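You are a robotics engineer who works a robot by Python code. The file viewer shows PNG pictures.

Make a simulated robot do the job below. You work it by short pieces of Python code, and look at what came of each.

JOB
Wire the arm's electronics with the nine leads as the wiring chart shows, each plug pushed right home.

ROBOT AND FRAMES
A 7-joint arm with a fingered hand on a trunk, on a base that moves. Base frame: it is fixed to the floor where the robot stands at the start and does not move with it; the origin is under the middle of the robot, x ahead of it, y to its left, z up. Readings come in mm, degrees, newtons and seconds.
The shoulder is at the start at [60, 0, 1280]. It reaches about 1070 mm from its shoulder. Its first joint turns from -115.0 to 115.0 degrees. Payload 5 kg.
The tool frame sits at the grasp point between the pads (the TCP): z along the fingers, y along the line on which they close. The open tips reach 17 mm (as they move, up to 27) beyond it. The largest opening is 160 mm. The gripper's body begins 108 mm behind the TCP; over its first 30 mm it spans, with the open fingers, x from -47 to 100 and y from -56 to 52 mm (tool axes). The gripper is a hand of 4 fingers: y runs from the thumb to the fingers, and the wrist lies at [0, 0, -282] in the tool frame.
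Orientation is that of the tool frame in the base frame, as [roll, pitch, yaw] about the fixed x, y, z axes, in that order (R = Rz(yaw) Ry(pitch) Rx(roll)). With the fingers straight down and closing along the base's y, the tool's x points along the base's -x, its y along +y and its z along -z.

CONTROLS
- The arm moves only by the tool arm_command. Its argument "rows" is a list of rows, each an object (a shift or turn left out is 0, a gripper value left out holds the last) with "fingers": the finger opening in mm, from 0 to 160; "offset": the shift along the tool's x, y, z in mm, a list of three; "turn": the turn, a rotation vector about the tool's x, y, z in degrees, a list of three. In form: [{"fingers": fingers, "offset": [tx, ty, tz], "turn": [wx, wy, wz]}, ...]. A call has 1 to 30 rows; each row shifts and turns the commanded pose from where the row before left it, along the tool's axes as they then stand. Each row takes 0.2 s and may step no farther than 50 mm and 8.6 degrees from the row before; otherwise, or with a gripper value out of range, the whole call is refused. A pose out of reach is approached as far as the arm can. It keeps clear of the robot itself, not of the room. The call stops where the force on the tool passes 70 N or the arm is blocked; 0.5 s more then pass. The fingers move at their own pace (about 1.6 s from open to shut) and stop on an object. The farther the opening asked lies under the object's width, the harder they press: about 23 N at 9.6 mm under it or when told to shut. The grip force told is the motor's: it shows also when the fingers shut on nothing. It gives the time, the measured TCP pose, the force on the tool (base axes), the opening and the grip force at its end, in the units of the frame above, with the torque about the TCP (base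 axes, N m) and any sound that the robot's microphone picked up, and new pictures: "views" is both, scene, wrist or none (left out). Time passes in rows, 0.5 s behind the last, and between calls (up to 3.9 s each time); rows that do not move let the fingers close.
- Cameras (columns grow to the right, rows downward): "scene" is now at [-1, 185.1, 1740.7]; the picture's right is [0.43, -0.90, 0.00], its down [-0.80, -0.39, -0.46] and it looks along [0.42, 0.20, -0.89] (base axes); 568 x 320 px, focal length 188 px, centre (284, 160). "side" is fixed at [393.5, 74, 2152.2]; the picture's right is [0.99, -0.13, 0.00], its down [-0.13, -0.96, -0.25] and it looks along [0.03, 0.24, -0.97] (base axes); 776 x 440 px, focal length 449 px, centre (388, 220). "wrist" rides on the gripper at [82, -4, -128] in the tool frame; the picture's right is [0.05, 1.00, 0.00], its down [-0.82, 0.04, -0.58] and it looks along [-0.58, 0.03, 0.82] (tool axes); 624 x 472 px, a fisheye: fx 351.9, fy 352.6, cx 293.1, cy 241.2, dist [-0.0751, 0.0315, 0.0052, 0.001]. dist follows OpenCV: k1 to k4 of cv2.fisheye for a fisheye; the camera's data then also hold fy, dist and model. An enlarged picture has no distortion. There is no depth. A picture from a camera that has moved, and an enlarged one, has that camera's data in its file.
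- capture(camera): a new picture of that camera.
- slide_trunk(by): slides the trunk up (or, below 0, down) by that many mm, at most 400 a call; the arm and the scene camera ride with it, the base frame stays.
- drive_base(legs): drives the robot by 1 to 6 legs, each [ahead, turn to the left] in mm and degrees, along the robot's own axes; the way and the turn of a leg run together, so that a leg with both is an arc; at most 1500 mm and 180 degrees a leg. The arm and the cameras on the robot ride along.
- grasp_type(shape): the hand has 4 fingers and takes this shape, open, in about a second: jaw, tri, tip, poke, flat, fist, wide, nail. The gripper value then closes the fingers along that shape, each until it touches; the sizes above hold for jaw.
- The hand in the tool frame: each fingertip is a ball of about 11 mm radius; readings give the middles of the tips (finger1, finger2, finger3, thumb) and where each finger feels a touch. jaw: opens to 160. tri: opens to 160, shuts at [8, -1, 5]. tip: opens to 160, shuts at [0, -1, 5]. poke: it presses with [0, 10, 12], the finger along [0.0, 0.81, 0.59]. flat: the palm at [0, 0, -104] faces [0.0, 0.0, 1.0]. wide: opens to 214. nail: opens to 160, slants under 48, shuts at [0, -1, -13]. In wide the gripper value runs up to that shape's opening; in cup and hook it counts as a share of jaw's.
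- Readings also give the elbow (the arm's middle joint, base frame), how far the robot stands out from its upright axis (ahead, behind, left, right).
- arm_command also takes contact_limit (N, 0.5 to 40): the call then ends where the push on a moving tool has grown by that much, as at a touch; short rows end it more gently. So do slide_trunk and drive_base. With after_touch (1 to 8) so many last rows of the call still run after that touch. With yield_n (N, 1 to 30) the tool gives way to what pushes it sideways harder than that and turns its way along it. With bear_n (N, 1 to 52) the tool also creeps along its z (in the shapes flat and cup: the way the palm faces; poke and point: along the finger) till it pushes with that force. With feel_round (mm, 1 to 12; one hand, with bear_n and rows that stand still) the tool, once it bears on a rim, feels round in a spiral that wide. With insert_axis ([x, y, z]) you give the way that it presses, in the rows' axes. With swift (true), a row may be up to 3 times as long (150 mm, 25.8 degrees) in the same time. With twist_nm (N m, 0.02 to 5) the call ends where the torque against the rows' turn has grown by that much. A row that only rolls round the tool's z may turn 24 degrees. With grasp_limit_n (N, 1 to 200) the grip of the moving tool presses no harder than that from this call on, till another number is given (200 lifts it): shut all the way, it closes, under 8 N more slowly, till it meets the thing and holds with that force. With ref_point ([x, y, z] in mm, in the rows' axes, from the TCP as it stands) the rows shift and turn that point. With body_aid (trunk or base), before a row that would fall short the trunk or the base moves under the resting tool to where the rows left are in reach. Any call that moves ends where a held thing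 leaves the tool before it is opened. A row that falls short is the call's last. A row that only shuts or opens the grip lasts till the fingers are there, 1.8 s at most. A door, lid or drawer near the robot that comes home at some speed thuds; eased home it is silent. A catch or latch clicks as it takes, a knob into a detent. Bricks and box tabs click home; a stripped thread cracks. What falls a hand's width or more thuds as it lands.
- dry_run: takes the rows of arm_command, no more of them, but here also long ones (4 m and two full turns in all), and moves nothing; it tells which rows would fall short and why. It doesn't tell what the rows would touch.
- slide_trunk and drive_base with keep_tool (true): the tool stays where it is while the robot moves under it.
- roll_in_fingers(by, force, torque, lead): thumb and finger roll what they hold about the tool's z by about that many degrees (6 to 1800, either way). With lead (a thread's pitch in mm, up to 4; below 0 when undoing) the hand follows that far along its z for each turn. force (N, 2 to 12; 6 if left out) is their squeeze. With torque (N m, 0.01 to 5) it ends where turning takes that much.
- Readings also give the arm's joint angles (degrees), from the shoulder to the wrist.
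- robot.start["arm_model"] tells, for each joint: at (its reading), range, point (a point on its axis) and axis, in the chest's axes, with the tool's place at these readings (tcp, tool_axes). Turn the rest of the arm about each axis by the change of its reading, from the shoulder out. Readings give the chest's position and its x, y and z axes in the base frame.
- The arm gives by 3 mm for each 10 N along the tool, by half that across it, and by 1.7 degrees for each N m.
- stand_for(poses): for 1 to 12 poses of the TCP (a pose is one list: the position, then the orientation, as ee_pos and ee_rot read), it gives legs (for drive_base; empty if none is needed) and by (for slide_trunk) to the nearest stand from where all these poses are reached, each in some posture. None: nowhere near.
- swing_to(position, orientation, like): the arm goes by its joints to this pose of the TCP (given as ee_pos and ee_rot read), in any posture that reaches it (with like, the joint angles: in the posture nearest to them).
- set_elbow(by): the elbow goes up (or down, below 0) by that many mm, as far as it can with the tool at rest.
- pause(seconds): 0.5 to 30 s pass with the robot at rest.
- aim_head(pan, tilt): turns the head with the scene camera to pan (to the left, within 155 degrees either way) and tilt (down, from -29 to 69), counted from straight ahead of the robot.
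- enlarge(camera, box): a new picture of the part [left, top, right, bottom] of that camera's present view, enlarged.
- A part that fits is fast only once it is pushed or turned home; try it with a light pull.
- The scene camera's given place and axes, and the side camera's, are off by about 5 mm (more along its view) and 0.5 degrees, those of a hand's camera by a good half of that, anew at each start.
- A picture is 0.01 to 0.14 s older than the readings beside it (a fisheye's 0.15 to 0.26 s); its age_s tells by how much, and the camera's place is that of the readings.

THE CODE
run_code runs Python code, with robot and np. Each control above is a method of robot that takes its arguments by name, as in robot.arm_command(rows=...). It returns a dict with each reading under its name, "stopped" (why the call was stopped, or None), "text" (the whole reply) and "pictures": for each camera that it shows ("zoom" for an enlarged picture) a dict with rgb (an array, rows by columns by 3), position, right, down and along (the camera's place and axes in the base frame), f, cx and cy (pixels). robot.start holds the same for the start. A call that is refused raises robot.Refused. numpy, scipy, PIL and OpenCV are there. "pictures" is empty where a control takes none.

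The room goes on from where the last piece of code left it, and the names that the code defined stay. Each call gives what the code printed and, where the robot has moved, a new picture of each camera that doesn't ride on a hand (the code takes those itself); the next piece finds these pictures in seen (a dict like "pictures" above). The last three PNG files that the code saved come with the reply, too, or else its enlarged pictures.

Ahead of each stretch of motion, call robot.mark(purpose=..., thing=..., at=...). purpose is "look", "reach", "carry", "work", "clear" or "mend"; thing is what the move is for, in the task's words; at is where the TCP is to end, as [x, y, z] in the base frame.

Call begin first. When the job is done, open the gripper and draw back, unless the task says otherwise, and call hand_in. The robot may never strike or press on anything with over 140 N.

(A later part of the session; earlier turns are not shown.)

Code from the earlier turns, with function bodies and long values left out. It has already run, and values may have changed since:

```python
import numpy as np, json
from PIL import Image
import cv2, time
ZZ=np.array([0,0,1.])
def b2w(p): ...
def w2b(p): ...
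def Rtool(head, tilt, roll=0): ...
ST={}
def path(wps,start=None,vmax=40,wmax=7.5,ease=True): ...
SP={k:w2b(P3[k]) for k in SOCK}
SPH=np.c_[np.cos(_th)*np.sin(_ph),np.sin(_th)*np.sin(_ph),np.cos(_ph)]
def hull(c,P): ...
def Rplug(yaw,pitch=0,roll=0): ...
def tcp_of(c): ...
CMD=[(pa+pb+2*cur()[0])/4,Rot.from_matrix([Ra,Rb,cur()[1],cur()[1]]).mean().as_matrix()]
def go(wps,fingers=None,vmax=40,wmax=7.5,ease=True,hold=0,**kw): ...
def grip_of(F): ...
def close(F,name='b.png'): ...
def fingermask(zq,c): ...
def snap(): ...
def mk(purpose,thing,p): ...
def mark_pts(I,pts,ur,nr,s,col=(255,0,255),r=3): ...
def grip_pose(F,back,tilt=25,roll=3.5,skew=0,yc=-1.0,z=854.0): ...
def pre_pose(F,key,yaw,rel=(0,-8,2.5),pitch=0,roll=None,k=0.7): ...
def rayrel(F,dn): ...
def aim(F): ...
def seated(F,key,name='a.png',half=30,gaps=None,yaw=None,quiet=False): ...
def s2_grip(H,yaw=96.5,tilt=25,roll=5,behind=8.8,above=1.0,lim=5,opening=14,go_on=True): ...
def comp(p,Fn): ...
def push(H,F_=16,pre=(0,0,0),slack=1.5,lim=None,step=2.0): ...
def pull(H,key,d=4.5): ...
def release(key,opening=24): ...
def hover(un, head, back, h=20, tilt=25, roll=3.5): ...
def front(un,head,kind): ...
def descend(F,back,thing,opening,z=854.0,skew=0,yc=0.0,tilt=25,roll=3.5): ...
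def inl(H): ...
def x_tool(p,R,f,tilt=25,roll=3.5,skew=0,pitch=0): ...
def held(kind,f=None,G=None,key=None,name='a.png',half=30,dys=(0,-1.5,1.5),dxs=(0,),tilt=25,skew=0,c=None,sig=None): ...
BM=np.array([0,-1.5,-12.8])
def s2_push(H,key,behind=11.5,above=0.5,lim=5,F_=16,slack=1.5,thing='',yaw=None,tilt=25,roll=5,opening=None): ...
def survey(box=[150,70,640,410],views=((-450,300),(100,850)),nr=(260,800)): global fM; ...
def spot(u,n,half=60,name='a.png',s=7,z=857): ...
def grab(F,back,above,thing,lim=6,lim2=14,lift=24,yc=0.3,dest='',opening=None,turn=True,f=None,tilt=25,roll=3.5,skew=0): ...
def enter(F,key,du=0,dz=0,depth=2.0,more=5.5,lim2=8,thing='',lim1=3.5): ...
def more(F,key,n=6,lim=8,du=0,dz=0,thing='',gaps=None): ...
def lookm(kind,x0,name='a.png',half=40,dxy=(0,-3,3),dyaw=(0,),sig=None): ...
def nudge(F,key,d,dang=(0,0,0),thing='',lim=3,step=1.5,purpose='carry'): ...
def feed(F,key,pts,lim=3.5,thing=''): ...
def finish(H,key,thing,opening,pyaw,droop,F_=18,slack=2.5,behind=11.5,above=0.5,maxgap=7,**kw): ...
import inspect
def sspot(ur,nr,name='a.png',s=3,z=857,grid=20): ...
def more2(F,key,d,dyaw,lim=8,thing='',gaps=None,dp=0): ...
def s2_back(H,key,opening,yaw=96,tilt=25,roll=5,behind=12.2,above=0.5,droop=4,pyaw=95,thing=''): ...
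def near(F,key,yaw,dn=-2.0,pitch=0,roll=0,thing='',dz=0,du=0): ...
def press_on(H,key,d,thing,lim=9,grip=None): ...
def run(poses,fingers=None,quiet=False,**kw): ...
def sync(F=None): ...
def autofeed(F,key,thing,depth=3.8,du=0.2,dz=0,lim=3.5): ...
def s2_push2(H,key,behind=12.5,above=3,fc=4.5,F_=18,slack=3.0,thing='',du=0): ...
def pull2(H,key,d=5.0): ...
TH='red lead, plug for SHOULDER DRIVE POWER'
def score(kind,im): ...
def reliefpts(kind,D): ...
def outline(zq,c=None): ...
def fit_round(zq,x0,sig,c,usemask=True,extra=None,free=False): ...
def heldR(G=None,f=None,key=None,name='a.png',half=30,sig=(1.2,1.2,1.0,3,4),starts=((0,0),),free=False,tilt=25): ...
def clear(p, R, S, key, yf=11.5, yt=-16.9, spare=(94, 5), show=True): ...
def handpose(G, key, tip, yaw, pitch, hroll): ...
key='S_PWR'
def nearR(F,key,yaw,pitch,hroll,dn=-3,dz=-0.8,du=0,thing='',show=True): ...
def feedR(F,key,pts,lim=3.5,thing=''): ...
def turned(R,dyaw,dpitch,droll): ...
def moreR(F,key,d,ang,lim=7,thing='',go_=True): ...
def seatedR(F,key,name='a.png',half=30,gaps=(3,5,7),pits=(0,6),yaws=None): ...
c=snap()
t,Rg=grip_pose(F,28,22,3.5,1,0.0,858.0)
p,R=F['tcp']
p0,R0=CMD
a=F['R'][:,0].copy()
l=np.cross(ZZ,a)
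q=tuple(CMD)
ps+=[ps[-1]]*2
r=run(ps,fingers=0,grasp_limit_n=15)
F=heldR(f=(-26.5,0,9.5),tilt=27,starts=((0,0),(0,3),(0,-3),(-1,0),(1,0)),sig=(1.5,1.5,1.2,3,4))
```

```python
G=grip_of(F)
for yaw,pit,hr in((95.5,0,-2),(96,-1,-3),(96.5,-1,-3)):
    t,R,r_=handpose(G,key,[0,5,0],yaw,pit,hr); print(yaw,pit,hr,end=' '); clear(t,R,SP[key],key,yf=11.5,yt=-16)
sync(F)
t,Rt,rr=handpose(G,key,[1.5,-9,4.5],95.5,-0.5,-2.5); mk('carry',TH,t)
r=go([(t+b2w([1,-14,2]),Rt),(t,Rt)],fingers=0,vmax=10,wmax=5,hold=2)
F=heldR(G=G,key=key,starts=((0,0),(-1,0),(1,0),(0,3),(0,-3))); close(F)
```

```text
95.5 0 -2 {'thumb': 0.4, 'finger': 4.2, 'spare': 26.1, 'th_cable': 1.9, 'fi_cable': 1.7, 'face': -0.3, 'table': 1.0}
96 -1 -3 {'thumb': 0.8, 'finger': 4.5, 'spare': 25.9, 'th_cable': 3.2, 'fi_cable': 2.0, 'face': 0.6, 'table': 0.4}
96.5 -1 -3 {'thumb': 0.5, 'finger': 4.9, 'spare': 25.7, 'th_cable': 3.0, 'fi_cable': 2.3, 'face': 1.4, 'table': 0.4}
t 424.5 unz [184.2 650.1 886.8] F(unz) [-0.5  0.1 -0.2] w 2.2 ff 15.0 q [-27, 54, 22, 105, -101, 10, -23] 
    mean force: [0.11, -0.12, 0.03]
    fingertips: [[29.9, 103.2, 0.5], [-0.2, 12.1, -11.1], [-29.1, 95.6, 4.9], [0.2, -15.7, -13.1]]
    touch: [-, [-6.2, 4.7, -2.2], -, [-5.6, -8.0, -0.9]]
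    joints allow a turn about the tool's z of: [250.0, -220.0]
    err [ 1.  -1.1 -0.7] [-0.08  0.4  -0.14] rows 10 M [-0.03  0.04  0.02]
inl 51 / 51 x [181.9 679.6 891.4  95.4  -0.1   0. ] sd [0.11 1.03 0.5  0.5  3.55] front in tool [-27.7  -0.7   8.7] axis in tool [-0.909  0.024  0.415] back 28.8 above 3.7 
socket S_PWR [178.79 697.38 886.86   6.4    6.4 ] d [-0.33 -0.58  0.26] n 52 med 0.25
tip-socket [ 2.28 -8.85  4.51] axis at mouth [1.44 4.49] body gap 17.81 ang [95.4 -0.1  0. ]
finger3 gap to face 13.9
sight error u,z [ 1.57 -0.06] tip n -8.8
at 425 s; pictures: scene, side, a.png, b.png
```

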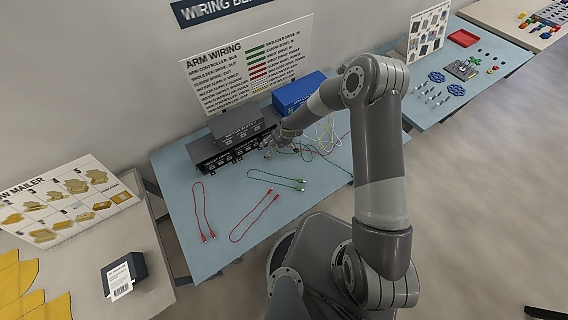

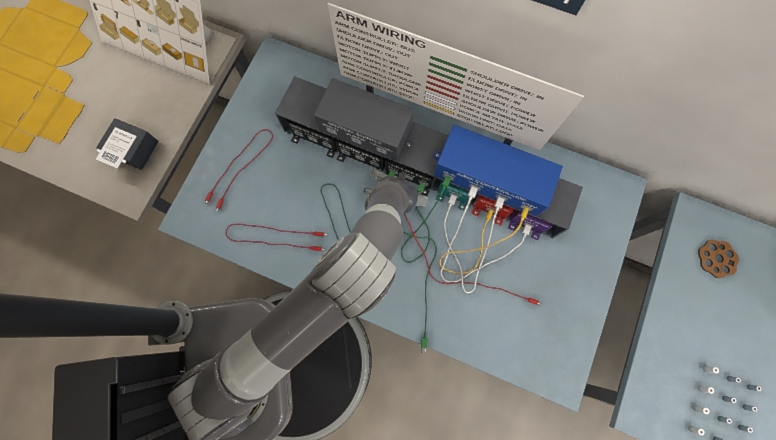

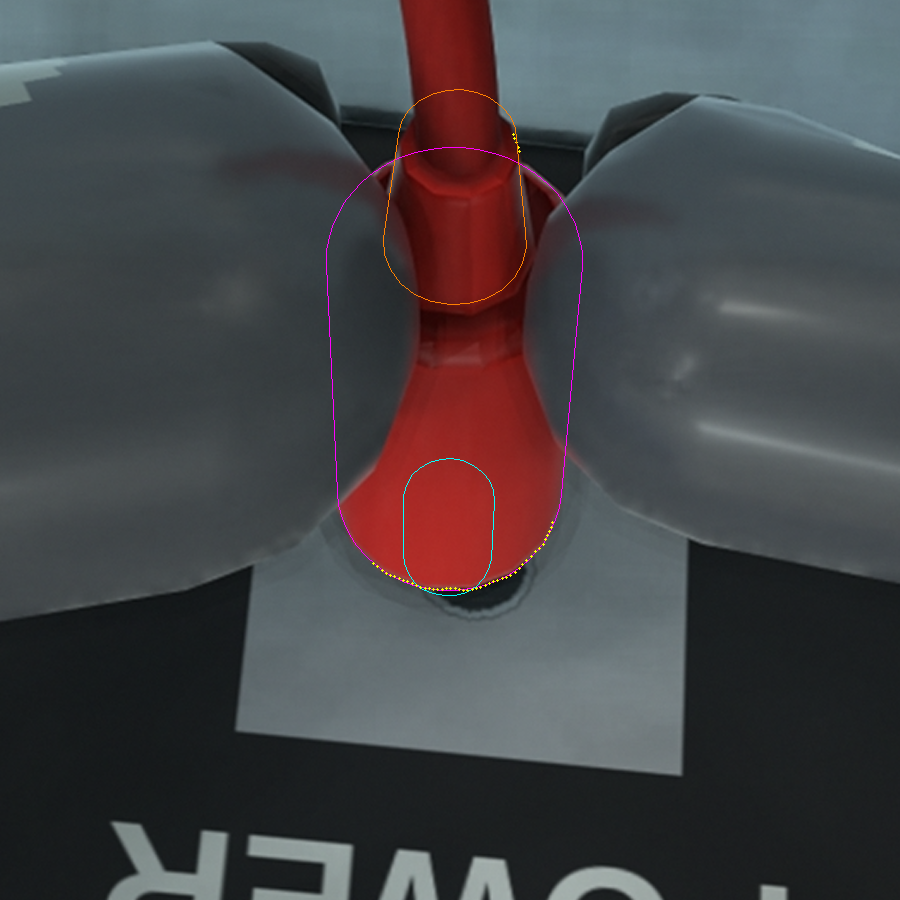

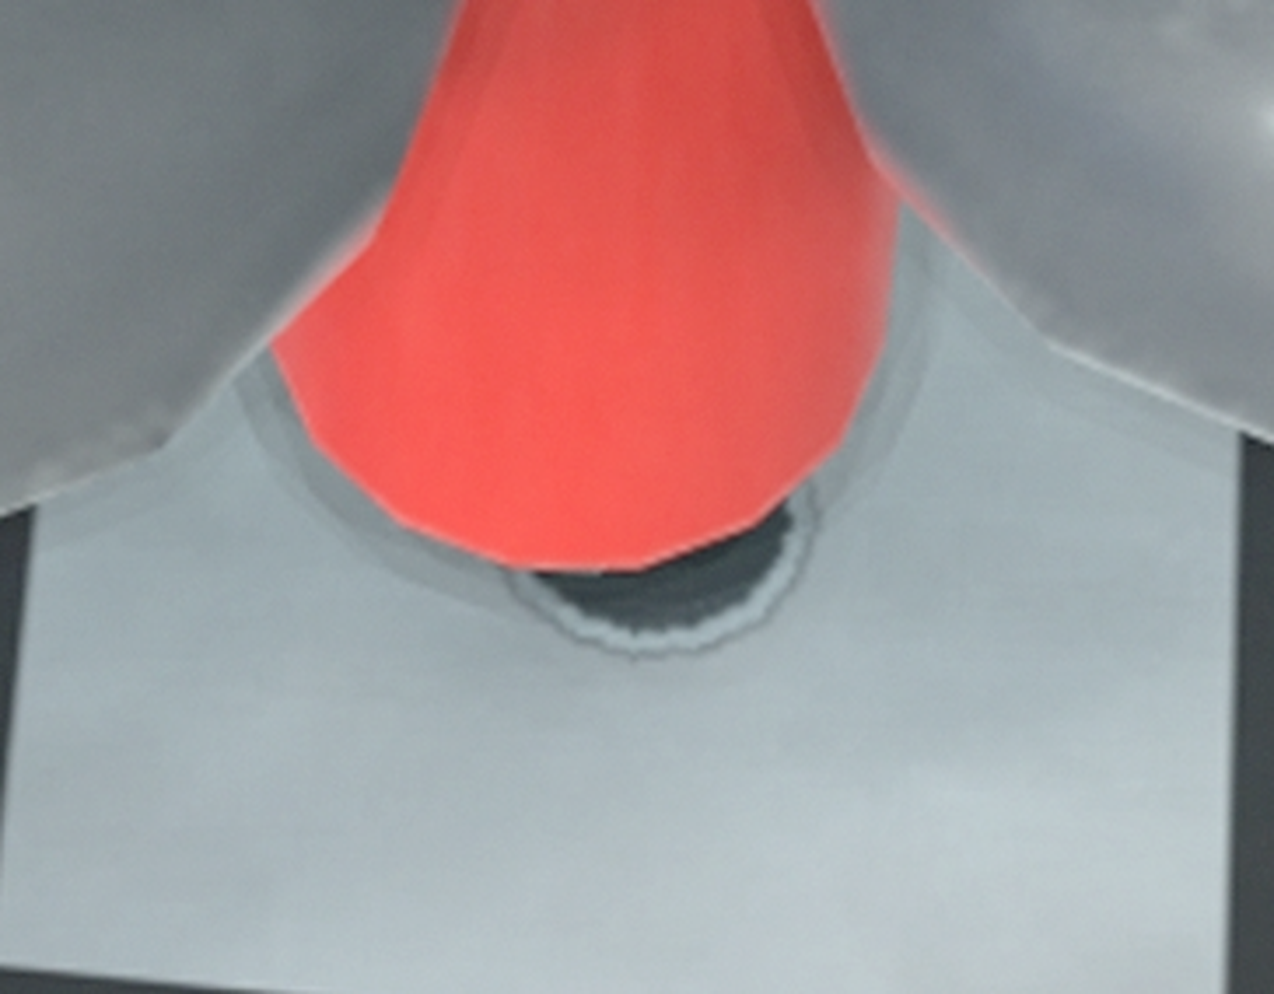

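```python
_fm0=fingermask
def fingermaskR(zq,c):
    m=_fm0(zq,c); p,R=tcp_of(c); T=np.array(c.get('tips',ST['fingertips'])); M=np.zeros(m.shape,np.uint8)
    for t,r,sg in((T[1],11,1),(T[3],12.5,-1)):
        t=t+[0,1.2,0]; cv2.fillConvexPoly(M,hull(zq,np.r_[p+R@t+SPH*(r+.9),p+R@(t+[0,25*sg,-6])+SPH*(r+.9)]).round().astype(np.int32),1)
    return (m&M)
import re
for fn in('heldR','seatedR'):
    src=inspect.getsource(globals()[fn]).replace('fingermask(','fingermaskR('); import linecache
    linecache.cache['<%s>'%fn]=(len(src),None,src.splitlines(True),'<%s>'%fn); exec(compile(src,'<%s>'%fn,'exec'),globals())
F=heldR(G=G,key=key,starts=((0,0),(0,-2)),name='c.png')
F=nearR(F,key,95.8,-0.5,-2.7,dn=-3,dz=-1.0,du=0.0,thing=TH)
```

```text
inl 79 / 80 x [181.9 679.6 891.3  95.1  -0.7   0. ] sd [0.1  0.95 0.42 0.14 0.64] front in tool [-27.8  -0.7   8.8] axis in tool [-0.905  0.019  0.425] back 28.8 above 3.9 
socket S_PWR [178.79 697.39 886.86   6.4    6.4 ] d [-0.33 -0.57  0.26] n 52 med 0.25
tip-socket [ 2.34 -8.8   4.36] axis at mouth [1.55 4.25] body gap 17.76 ang [95.1 -0.7  0. ]
finger3 gap to face 14.0
sight error u,z [ 1.62 -0.18] tip n -8.8
{'thumb': 1.8, 'finger': 6.0, 'spare': 26.1, 'th_cable': 2.7, 'fi_cable': 1.3, 'face': 2.3, 'table': 0.3}
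t 425.8 unz [182.3 654.4 884. ] F(unz) [0.7 1.1 0. ] w 2.2 ff 15.0 q [-27, 55, 22, 104, -102, 11, -23] 
    mean force: [0.56, -0.07, -0.42]
    fingertips: [[29.9, 103.2, 0.5], [-0.2, 12.1, -11.1], [-29.1, 95.6, 4.9], [0.2, -15.7, -13.1]]
    touch: [-, [-6.6, 3.8, -2.1], -, [-5.2, -7.5, -0.8]]
    joints allow a turn about the tool's z of: [250.0, -220.0]
    err [ 0.6 -2.6  0.4] [-0.08  0.02 -0.28] rows 5 M [0.01 0.04 0.01]
inl 78 / 86 x [179.4 685.2 888.8 102.5   5.    0. ] sd [0.11 0.96 0.42 0.38 1.31] front in tool [-28.   -0.4   8.5] axis in tool [-0.937  0.133  0.323] back 28.9 above 1.4 
socket S_PWR [179.03 697.25 887.1    6.4    6.4 ] d [-0.08 -0.71  0.5 ] n 48 med 0.31
tip-socket [-1.58 -3.3   2.52] axis at mouth [-2.31  2.82] body gap 12.05 ang [102.5   5.    0. ]
finger3 gap to face 9.1
sight error u,z [-1.74  0.63] tip n -3.3
{'thumb': 8.1, 'finger': 12.5, 'spare': 26.6, 'th_cable': 4.1, 'fi_cable': 2.3, 'face': 8.6, 'table': 1.3}
at 426 s; pictures: scene, side, c.png, a.png, b.png
```

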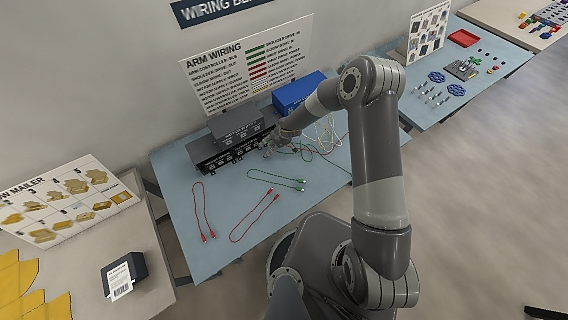

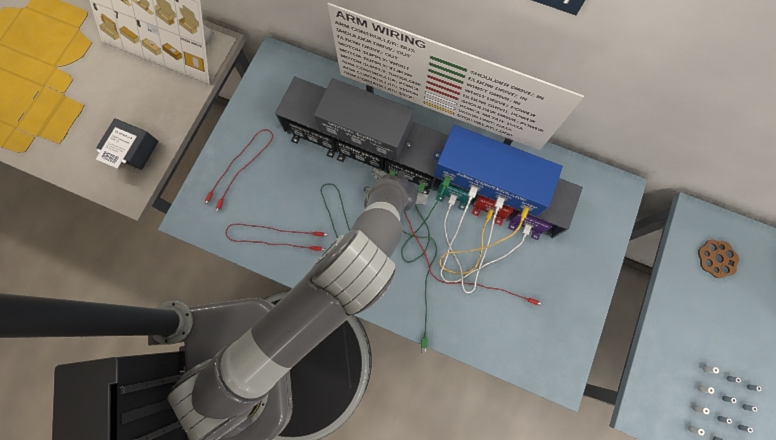

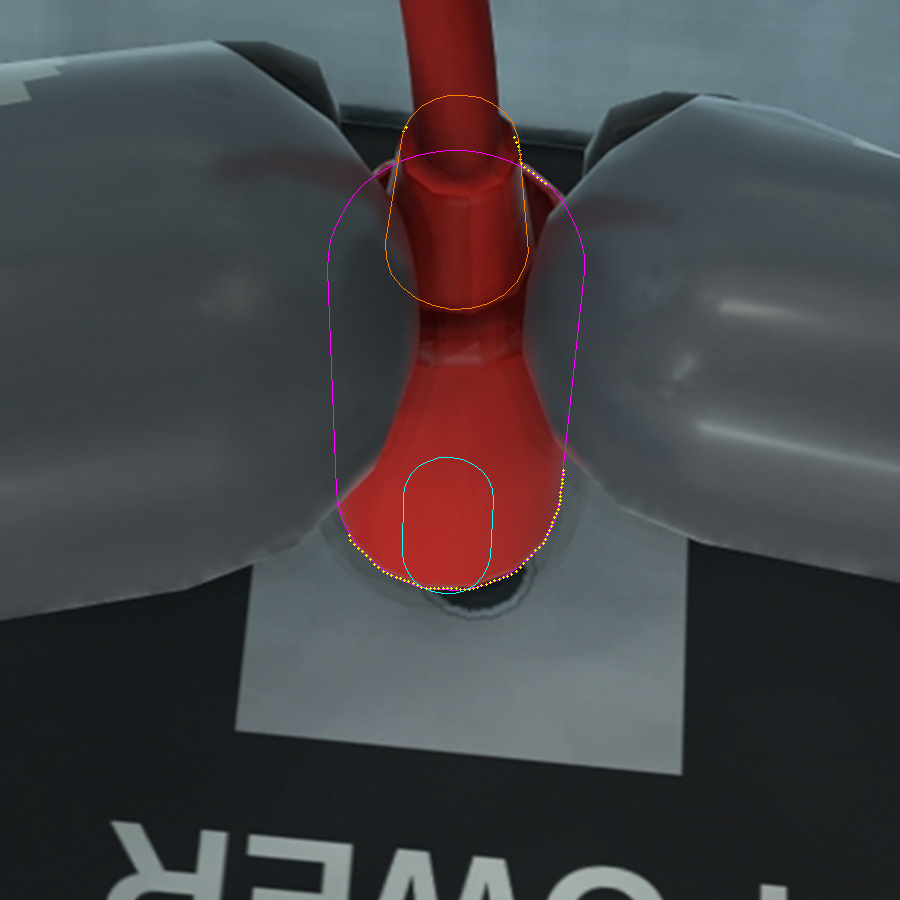

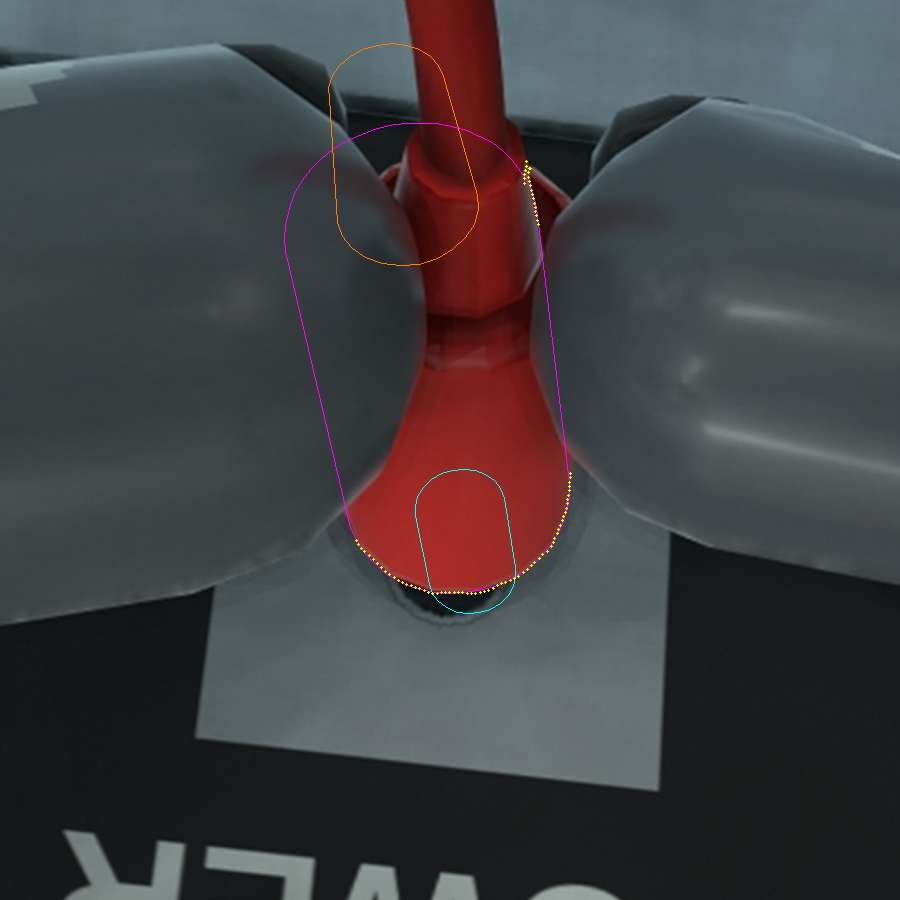

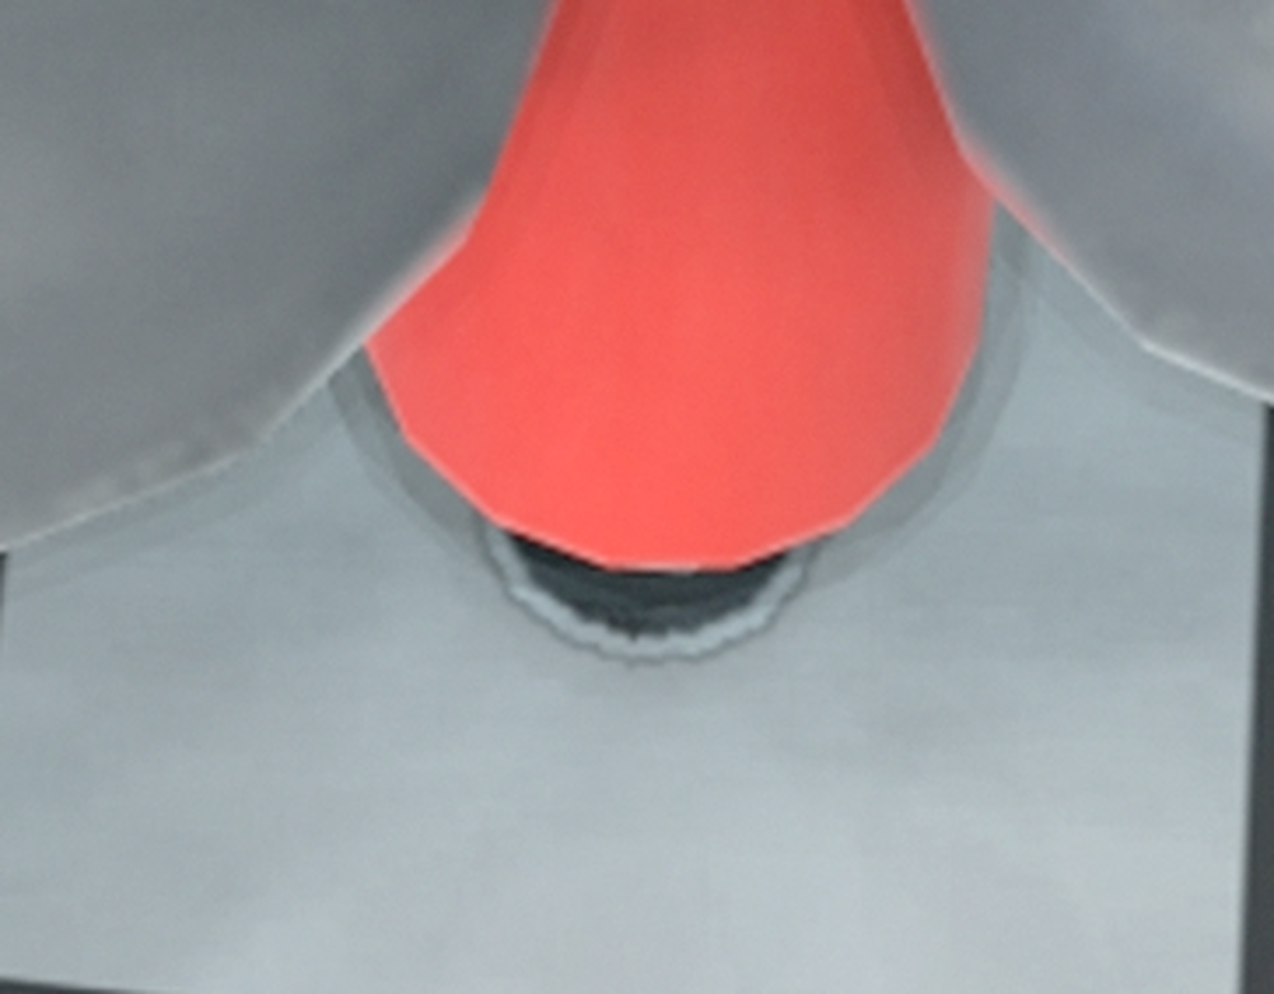

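```python
F=heldR(G=G,key=key,sig=(.4,.4,.4,.5,.6)); clear(*F['tcp'],F['S'],key)
```

```text
inl 83 / 85 x [179.7 685.1 888.6  95.7  -0.6   0. ] sd [0.05 0.34 0.16 0.14 0.33] front in tool [-27.7  -0.7   8.7] axis in tool [-0.906  0.021  0.423] back 28.8 above 3.9 
socket S_PWR [179.04 697.24 887.11   6.4    6.4 ] d [-0.08 -0.72  0.51] n 52 med 0.33
tip-socket [-0.22 -3.2   1.37] axis at mouth [-0.53  1.34] body gap 12.16 ang [95.7 -0.6  0. ]
finger3 gap to face 9.1
sight error u,z [-0.43 -0.42] tip n -3.2
{'thumb': 8.1, 'finger': 12.5, 'spare': 26.6, 'th_cable': 4.1, 'fi_cable': 2.3, 'face': 8.6, 'table': 1.3}
at 426 s; pictures: a.png
```

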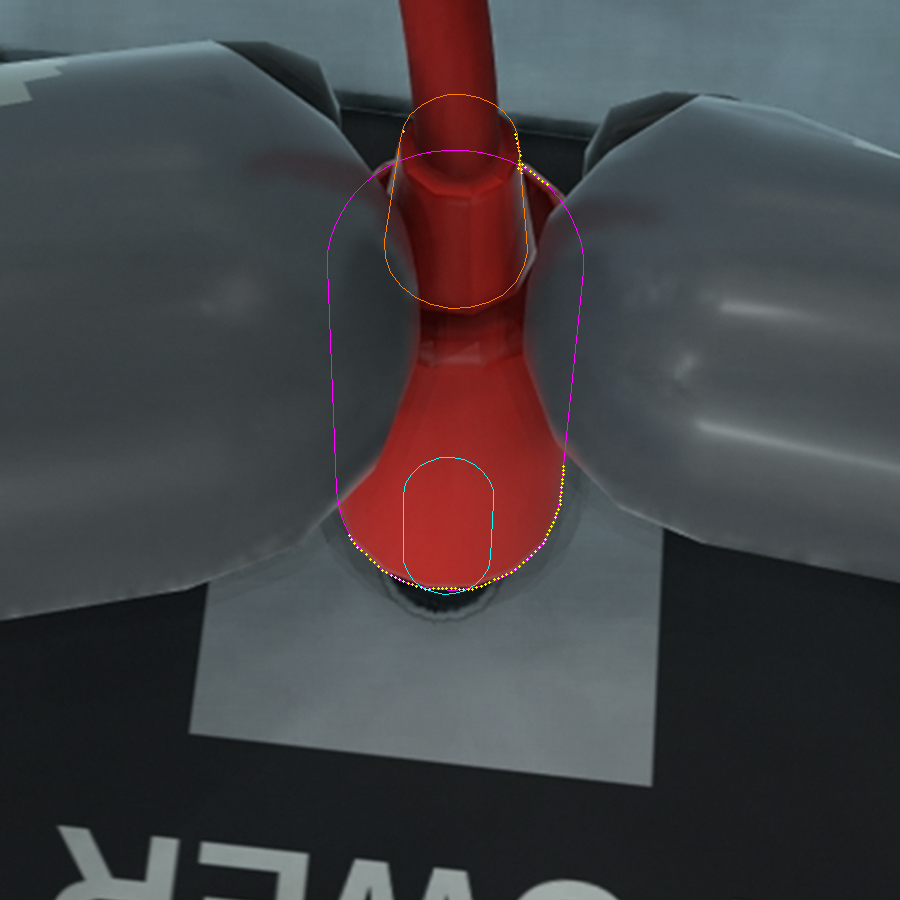

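```python
def feedR(F,key,pts,lim=3.5,thing='',sig=(.8,.8,.8,1.2,1.5)):
    G=grip_of(F); p0,R0=CMD; mk('work',thing or 'plug into '+key,p0+b2w(pts[-1]))
    ps=[(p0+b2w(d),R0) for d in pts]; ps+=[ps[-1]]
    r=run(ps,fingers=0,contact_limit=lim); F=heldR(G=G,key=key,sig=sig); close(F); clear(*F['tcp'],F['S'],key); return F
F=feedR(F,key,[(0,0.8,-0.9),(0,1.9,-1.3),(0,3.1,-1.4),(0,4.3,-1.4),(0,5.5,-1.4),(0,6.7,-1.3)],lim=4,thing=TH)
```

```text
t 427.4 unz [183.  660.9 882.7] F(unz) [-0.6 -0.4  0. ] w 1.9 ff 14.7 q [-28, 56, 21, 103, -98, 10, -26] 
    fingertips: [[29.9, 103.2, 0.5], [-0.2, 12.1, -11.1], [-29.1, 95.6, 4.9], [0.2, -15.7, -13.1]]
    touch: [-, [-6.7, 4.3, -1.0], -, [-3.5, -8.7, -1.0]]
    joints allow a turn about the tool's z of: [250.0, -220.0]
    err [ 1.4 -2.8  0.4] [-0.08  0.02 -0.28] rows 7 M [-0.01  0.02  0.05]
inl 70 / 72 x [181.4 691.4 885.8  96.8  -1.5   0. ] sd [0.08 0.67 0.3  0.32 0.57] front in tool [-27.8   0.2   8.7] axis in tool [-0.899  0.041  0.437] back 28.7 above 4.4 
socket S_PWR [180.33 697.59 886.59   6.4    6.4 ] d [ 1.21 -0.37 -0.01] n 49 med 0.14
tip-socket [-0.03  2.78 -1.03] axis at mouth [ 0.3  -0.96] body gap 6.15 ang [96.8 -1.5  0. ]
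finger3 gap to face 3.0
sight error u,z [0.21 0.1 ] tip n 2.8
{'thumb': 1.6, 'finger': 6.5, 'spare': 25.1, 'th_cable': 1.5, 'fi_cable': 1.8, 'face': 2.5, 'table': -0.9}
at 427 s; pictures: scene, side, a.png, b.png
```

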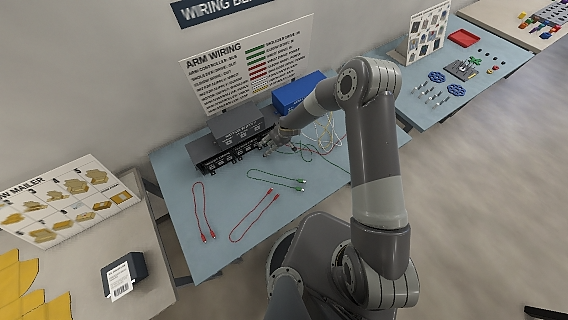

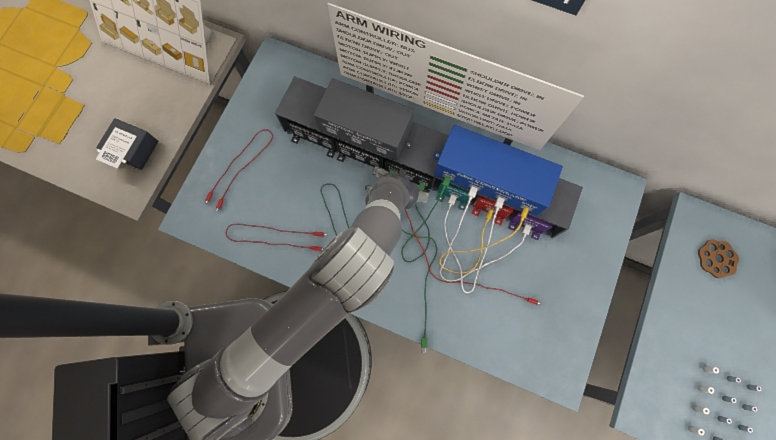

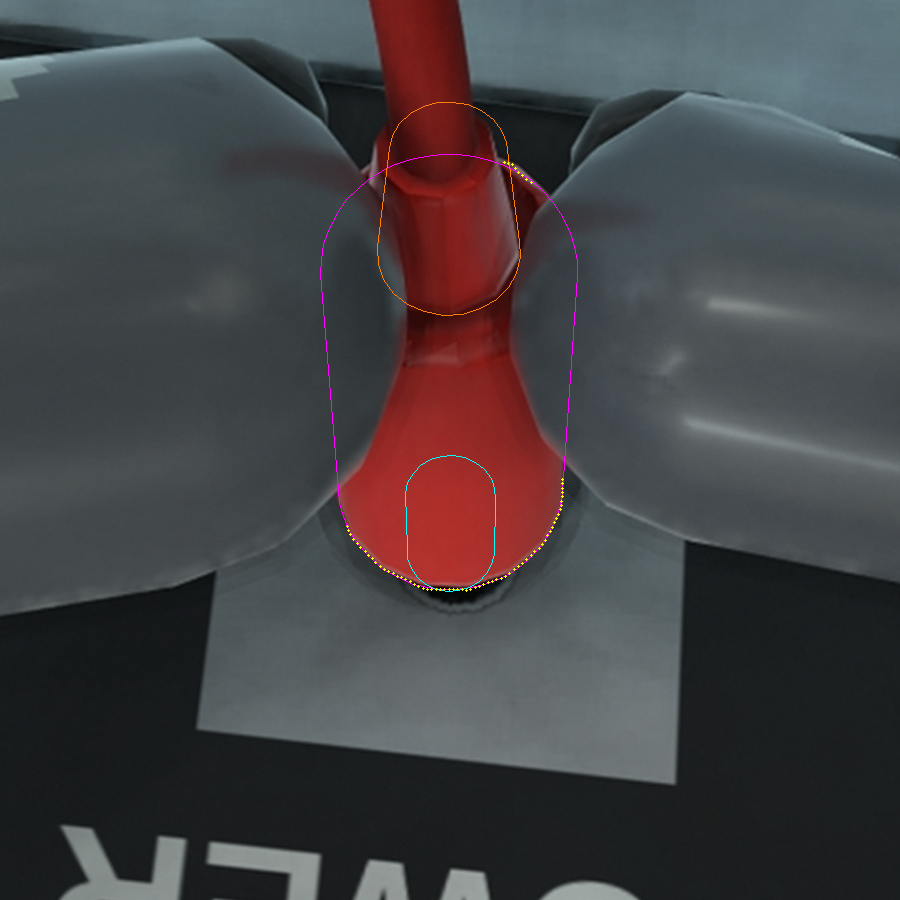

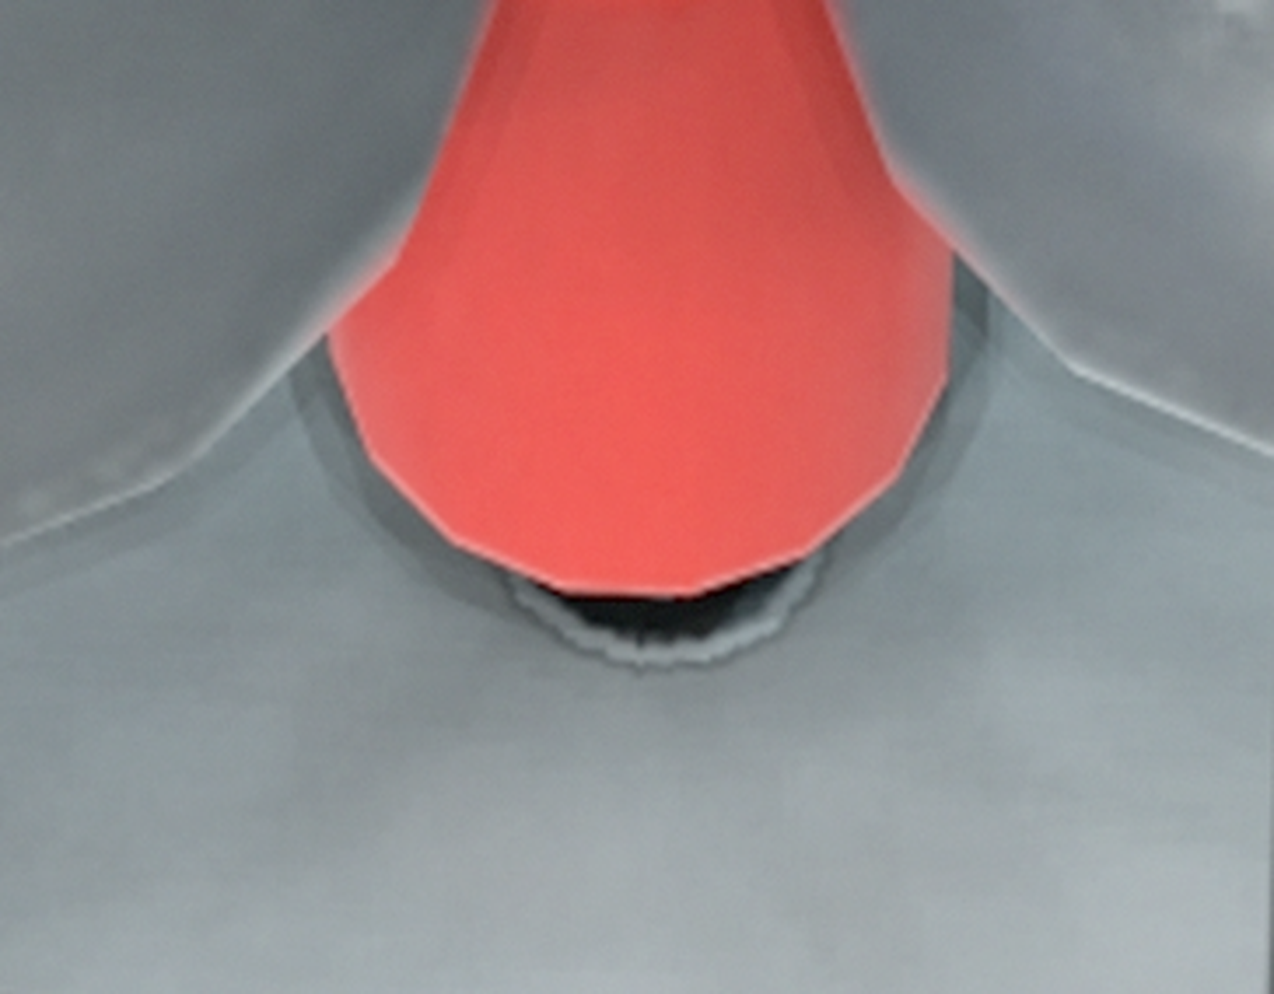

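```python
def moreR(F,key,d,ang=(0,0,0),lim=7,thing='',gaps=(3,5,7),lead=1.6):
    p0,R0=CMD; d=np.array(d,float); n=max(2,int(np.ceil(np.linalg.norm(d)/1.3))); mk('work',thing,p0+b2w(d))
    ps=[]
    for i in range(n):
        s=(i+1)/n; sl=min(1,s*lead); ps.append((p0+b2w(d*[sl,s,sl]),turned(R0,*(np.array(ang)*sl))))
    ps+=[ps[-1]]
    r=run(ps,fingers=0,contact_limit=lim); H=seatedR(F,key,gaps=gaps,pits=(0,)); close(H); clear(*H['tcp'],H['S'],key); H['snap']='snap' in r['text']; return H
H=moreR(F,key,(-2.6,6.5,0.3),(0.3,0,0),lim=9,thing=TH)
```

```text
t 429.0 unz [180.1 665.1 882.5] F(unz) [ 2.4 -7.8  0.4] w 2.4 ff 15.1 q [-29, 56, 21, 102, -93, 10, -31] 
    fingertips: [[29.9, 103.2, 0.5], [-0.2, 12.1, -11.1], [-29.1, 95.6, 4.9], [0.2, -15.7, -13.1]]
    touch: [-, [-4.7, 4.0, -2.3], -, [-5.7, -7.8, -2.4]]
    joints allow a turn about the tool's z of: [250.0, -220.0]
    err [ 1.1 -5.1 -0.1] [-0.18  0.01 -0.18] rows 7 M [ 0.06 -0.01 -0.09]
inl 73 / 74 sd [0.06 0.46 0.19 0.13 0.48] front in tool [-25.8  -1.5   7.5] rear in tool [-0.9 -1.2 -5.4]
tip-socket [-0.13  4.16 -0.23] axis at mouth [ 0.17 -0.01] body gap 4.80 ang [94.2 -3.   0. ]
finger3 gap to face 0.1
{'thumb': -0.3, 'finger': 3.0, 'spare': 27.4, 'th_cable': 3.0, 'fi_cable': 0.7, 'face': -0.4, 'table': -0.0}
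at 429 s; pictures: scene, side, a.png, b.png
```

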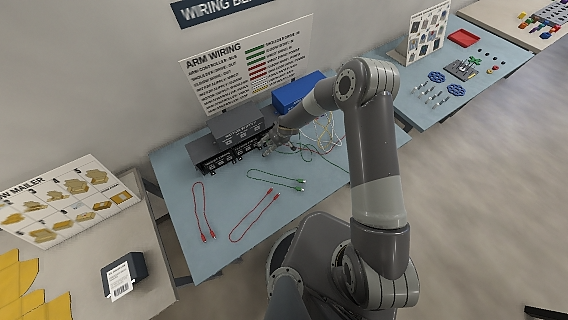

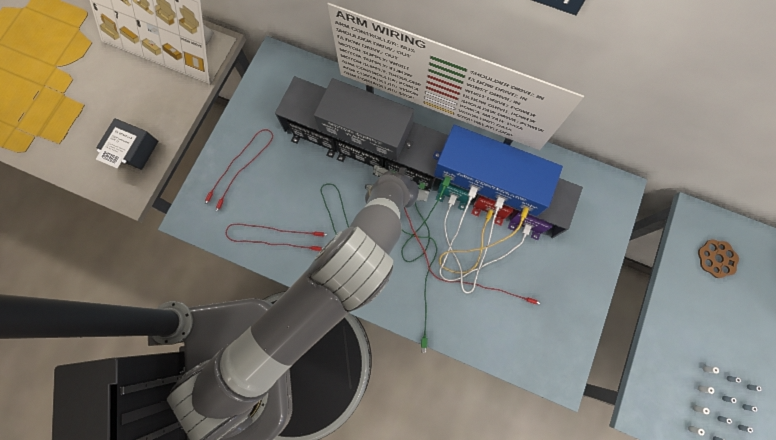

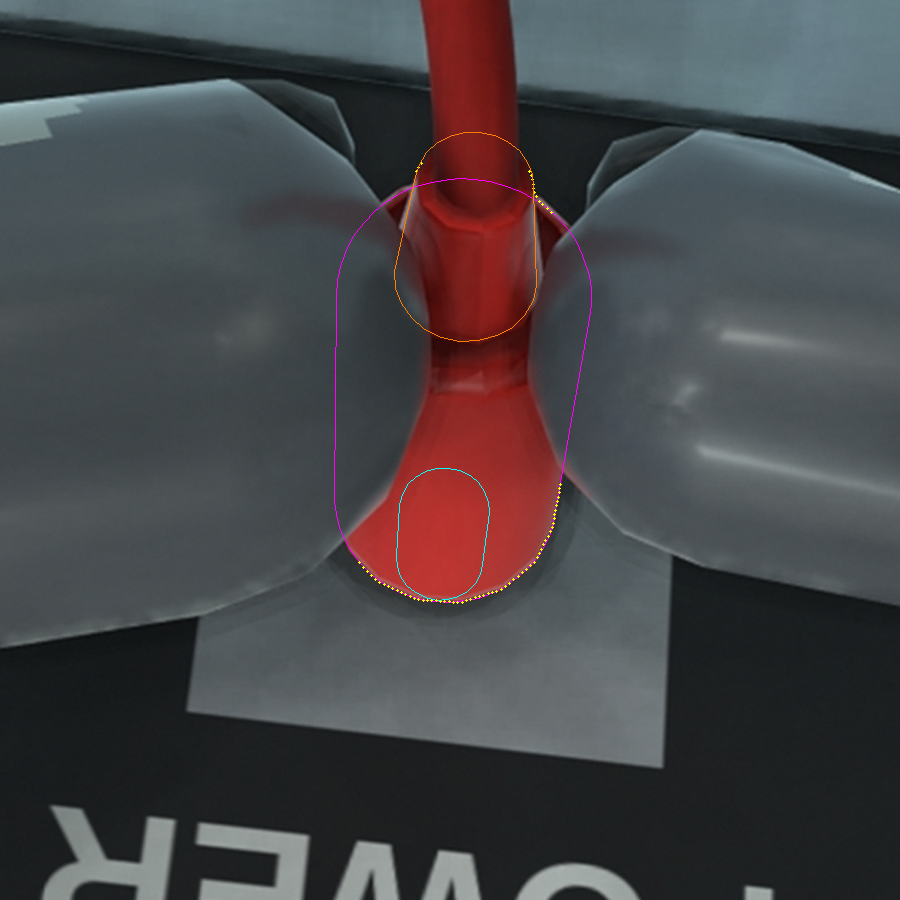

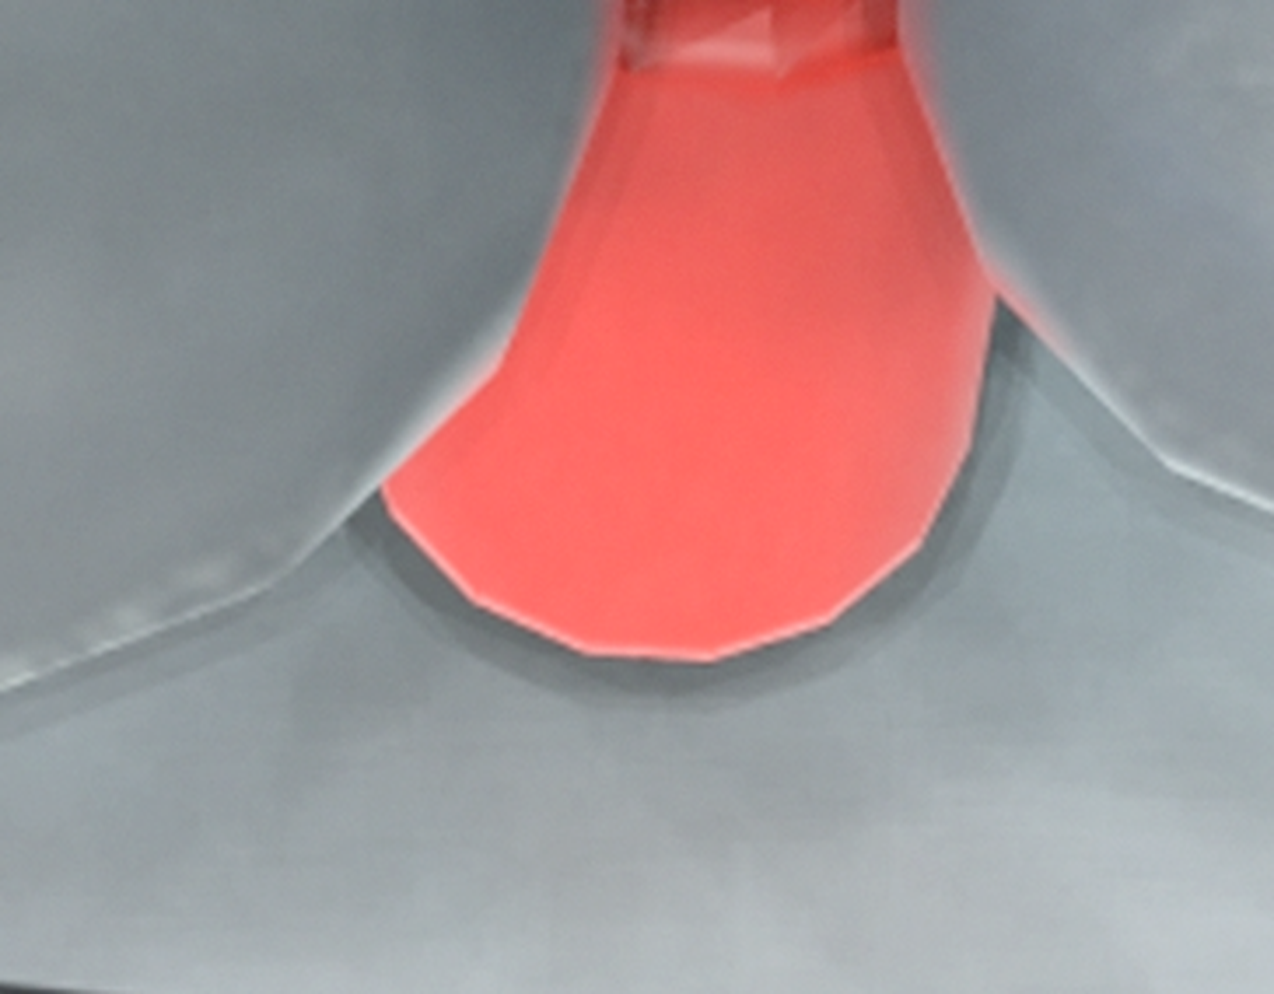

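```python
for yaw,tilt,roll,ab in((91.5,25,-4,3.5),(91,25,-5,4),(92,25,-3,3),(91,25,-6,3)):
    R=Rtool(yaw,tilt,roll); p=b2w(SP[key]+[0,-28-9.3,ab])-R@BM
    print(yaw,tilt,roll,ab,end=' '); clear(p,R,SP[key],key,yf=12,yt=-15.5,spare=(124,-15))
    p=b2w(SP[key]+[2.5,-28-17,ab-2])-R@BM; print('    open:',end=' '); clear(p,R,SP[key],key,yf=17.5,yt=-20.5,spare=(124,-15))
```

```text
91.5 25 -4 3.5 {'thumb': 0.5, 'finger': 0.7, 'spare': 38.4, 'th_cable': 2.1, 'fi_cable': -5.4, 'face': 3.9, 'table': 9.5}
    open: {'thumb': 6.1, 'finger': 8.3, 'spare': 35.6, 'th_cable': -3.4, 'fi_cable': -9.1, 'face': 11.6, 'table': 7.5}
91 25 -5 4 {'thumb': 1.4, 'finger': 0.4, 'spare': 38.1, 'th_cable': 3.0, 'fi_cable': -5.7, 'face': 2.7, 'table': 7.8}
    open: {'thumb': 6.6, 'finger': 7.9, 'spare': 35.2, 'th_cable': -2.2, 'fi_cable': -9.3, 'face': 10.4, 'table': 5.8}
92 25 -3 3 {'thumb': -0.2, 'finger': 1.1, 'spare': 38.8, 'th_cable': 1.2, 'fi_cable': -5.2, 'face': 5.0, 'table': 11.2}
    open: {'thumb': 5.7, 'finger': 8.6, 'spare': 36.1, 'th_cable': -4.6, 'fi_cable': -8.9, 'face': 12.7, 'table': 9.2}
91 25 -6 3 {'thumb': 1.3, 'finger': 0.4, 'spare': 36.9, 'th_cable': 2.9, 'fi_cable': -7.1, 'face': 2.7, 'table': 4.7}
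    open: {'thumb': 6.5, 'finger': 7.9, 'spare': 34.0, 'th_cable': -2.4, 'fi_cable': -11.0, 'face': 10.4, 'table': 2.7}
at 429 s; pictures: none, as the robot has not moved
```

```python
_seated0=seated
def seated(F,key,name='a.png',half=30,gaps=None,yaw=None,quiet=False):
    if F['kind']!='R': return _seated0(F,key,name,half,gaps,yaw,quiet)
    return seatedR(F,key,name,half,gaps or (3,5,7),pits=(0,6) if max(gaps or (5,))>3 else (0,),yaws=None if yaw is None else (yaw,))
def s2_back(H,key,opening,yaw=96,tilt=25,roll=5,behind=12.2,above=0.5,droop=4,pyaw=95,thing='',wait=1):
    p,R=H['tcp']; gap=H['S'][1]-w2b(H['P'])[1]; a=w2b(Rplug(pyaw,droop,0)[:,0]); b=b2w(H['S']-a*(gap+H['D']['L']+behind))
    Rg=Rtool(yaw,tilt,roll); dR=Rg@CMD[1].T; sh=w2b(b+ZZ*above-dR@R@BM-p); print('back by',sh.round(1))
    Fb=w2b(ST['contact_force']); e=np.array([0,-.33*max(0,-Fb[1]),0])
    p0,R0=CMD; mk('work',(thing or 'plug in '+key)+', new hold behind it',p0+b2w(sh+e))
    ps=[(p0+b2w(e*.7),R0)]*wait; p0=p0+b2w(e)
    ps+=path([(p0+b2w(sh*[.5,.6,.2]),R0),(p0+b2w(sh),Rg)],(p0,R0),5,3,False); ps+=[ps[-1]]*2
    r=run(ps,fingers=opening,grasp_limit_n=200)
    G=seated(H,key,yaw=pyaw,gaps=(max(.3,gap-1.5),gap,gap+1.5)); close(G); return G
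H=s2_back(H,key,11,yaw=91.5,roll=-4,pyaw=94.5,droop=2,behind=12,above=4.5,thing=TH,wait=2)
```

```text
back by [ 1.2 -7.9 -5.1]
t 430.9 unz [182.1 656.2 877.7] F(unz) [0.7 0.8 1.1] w 11.4 ff 0.0 q [-27, 57, 24, 104, -112, 15, -14] 
    mean force: [0.2, 0.22, 0.22]
    fingertips: [[30.1, 123.7, -15.3], [-0.8, 16.2, -11.4], [-29.6, 123.9, -14.3], [-0.7, -19.3, -14.6]]
    joints allow a turn about the tool's z of: [250.0, -220.0]
    err [ 1.9 -3.5  0.2] [ 0.15  0.29 -0.21] rows 7 M [0.   0.01 0.02]
inl 182 / 189 sd [0.03 0.35 0.13 0.1  0.29] front in tool [-34.2   1.    7. ] rear in tool [-9.1 -0.5 -5.2]
tip-socket [-0.06  4.41 -0.19] axis at mouth [ 0.28 -0.1 ] body gap 4.56 ang [94.5 -1.1  0. ]
finger3 gap to face 9.8
at 431 s; pictures: scene, side, a.png, b.png
```

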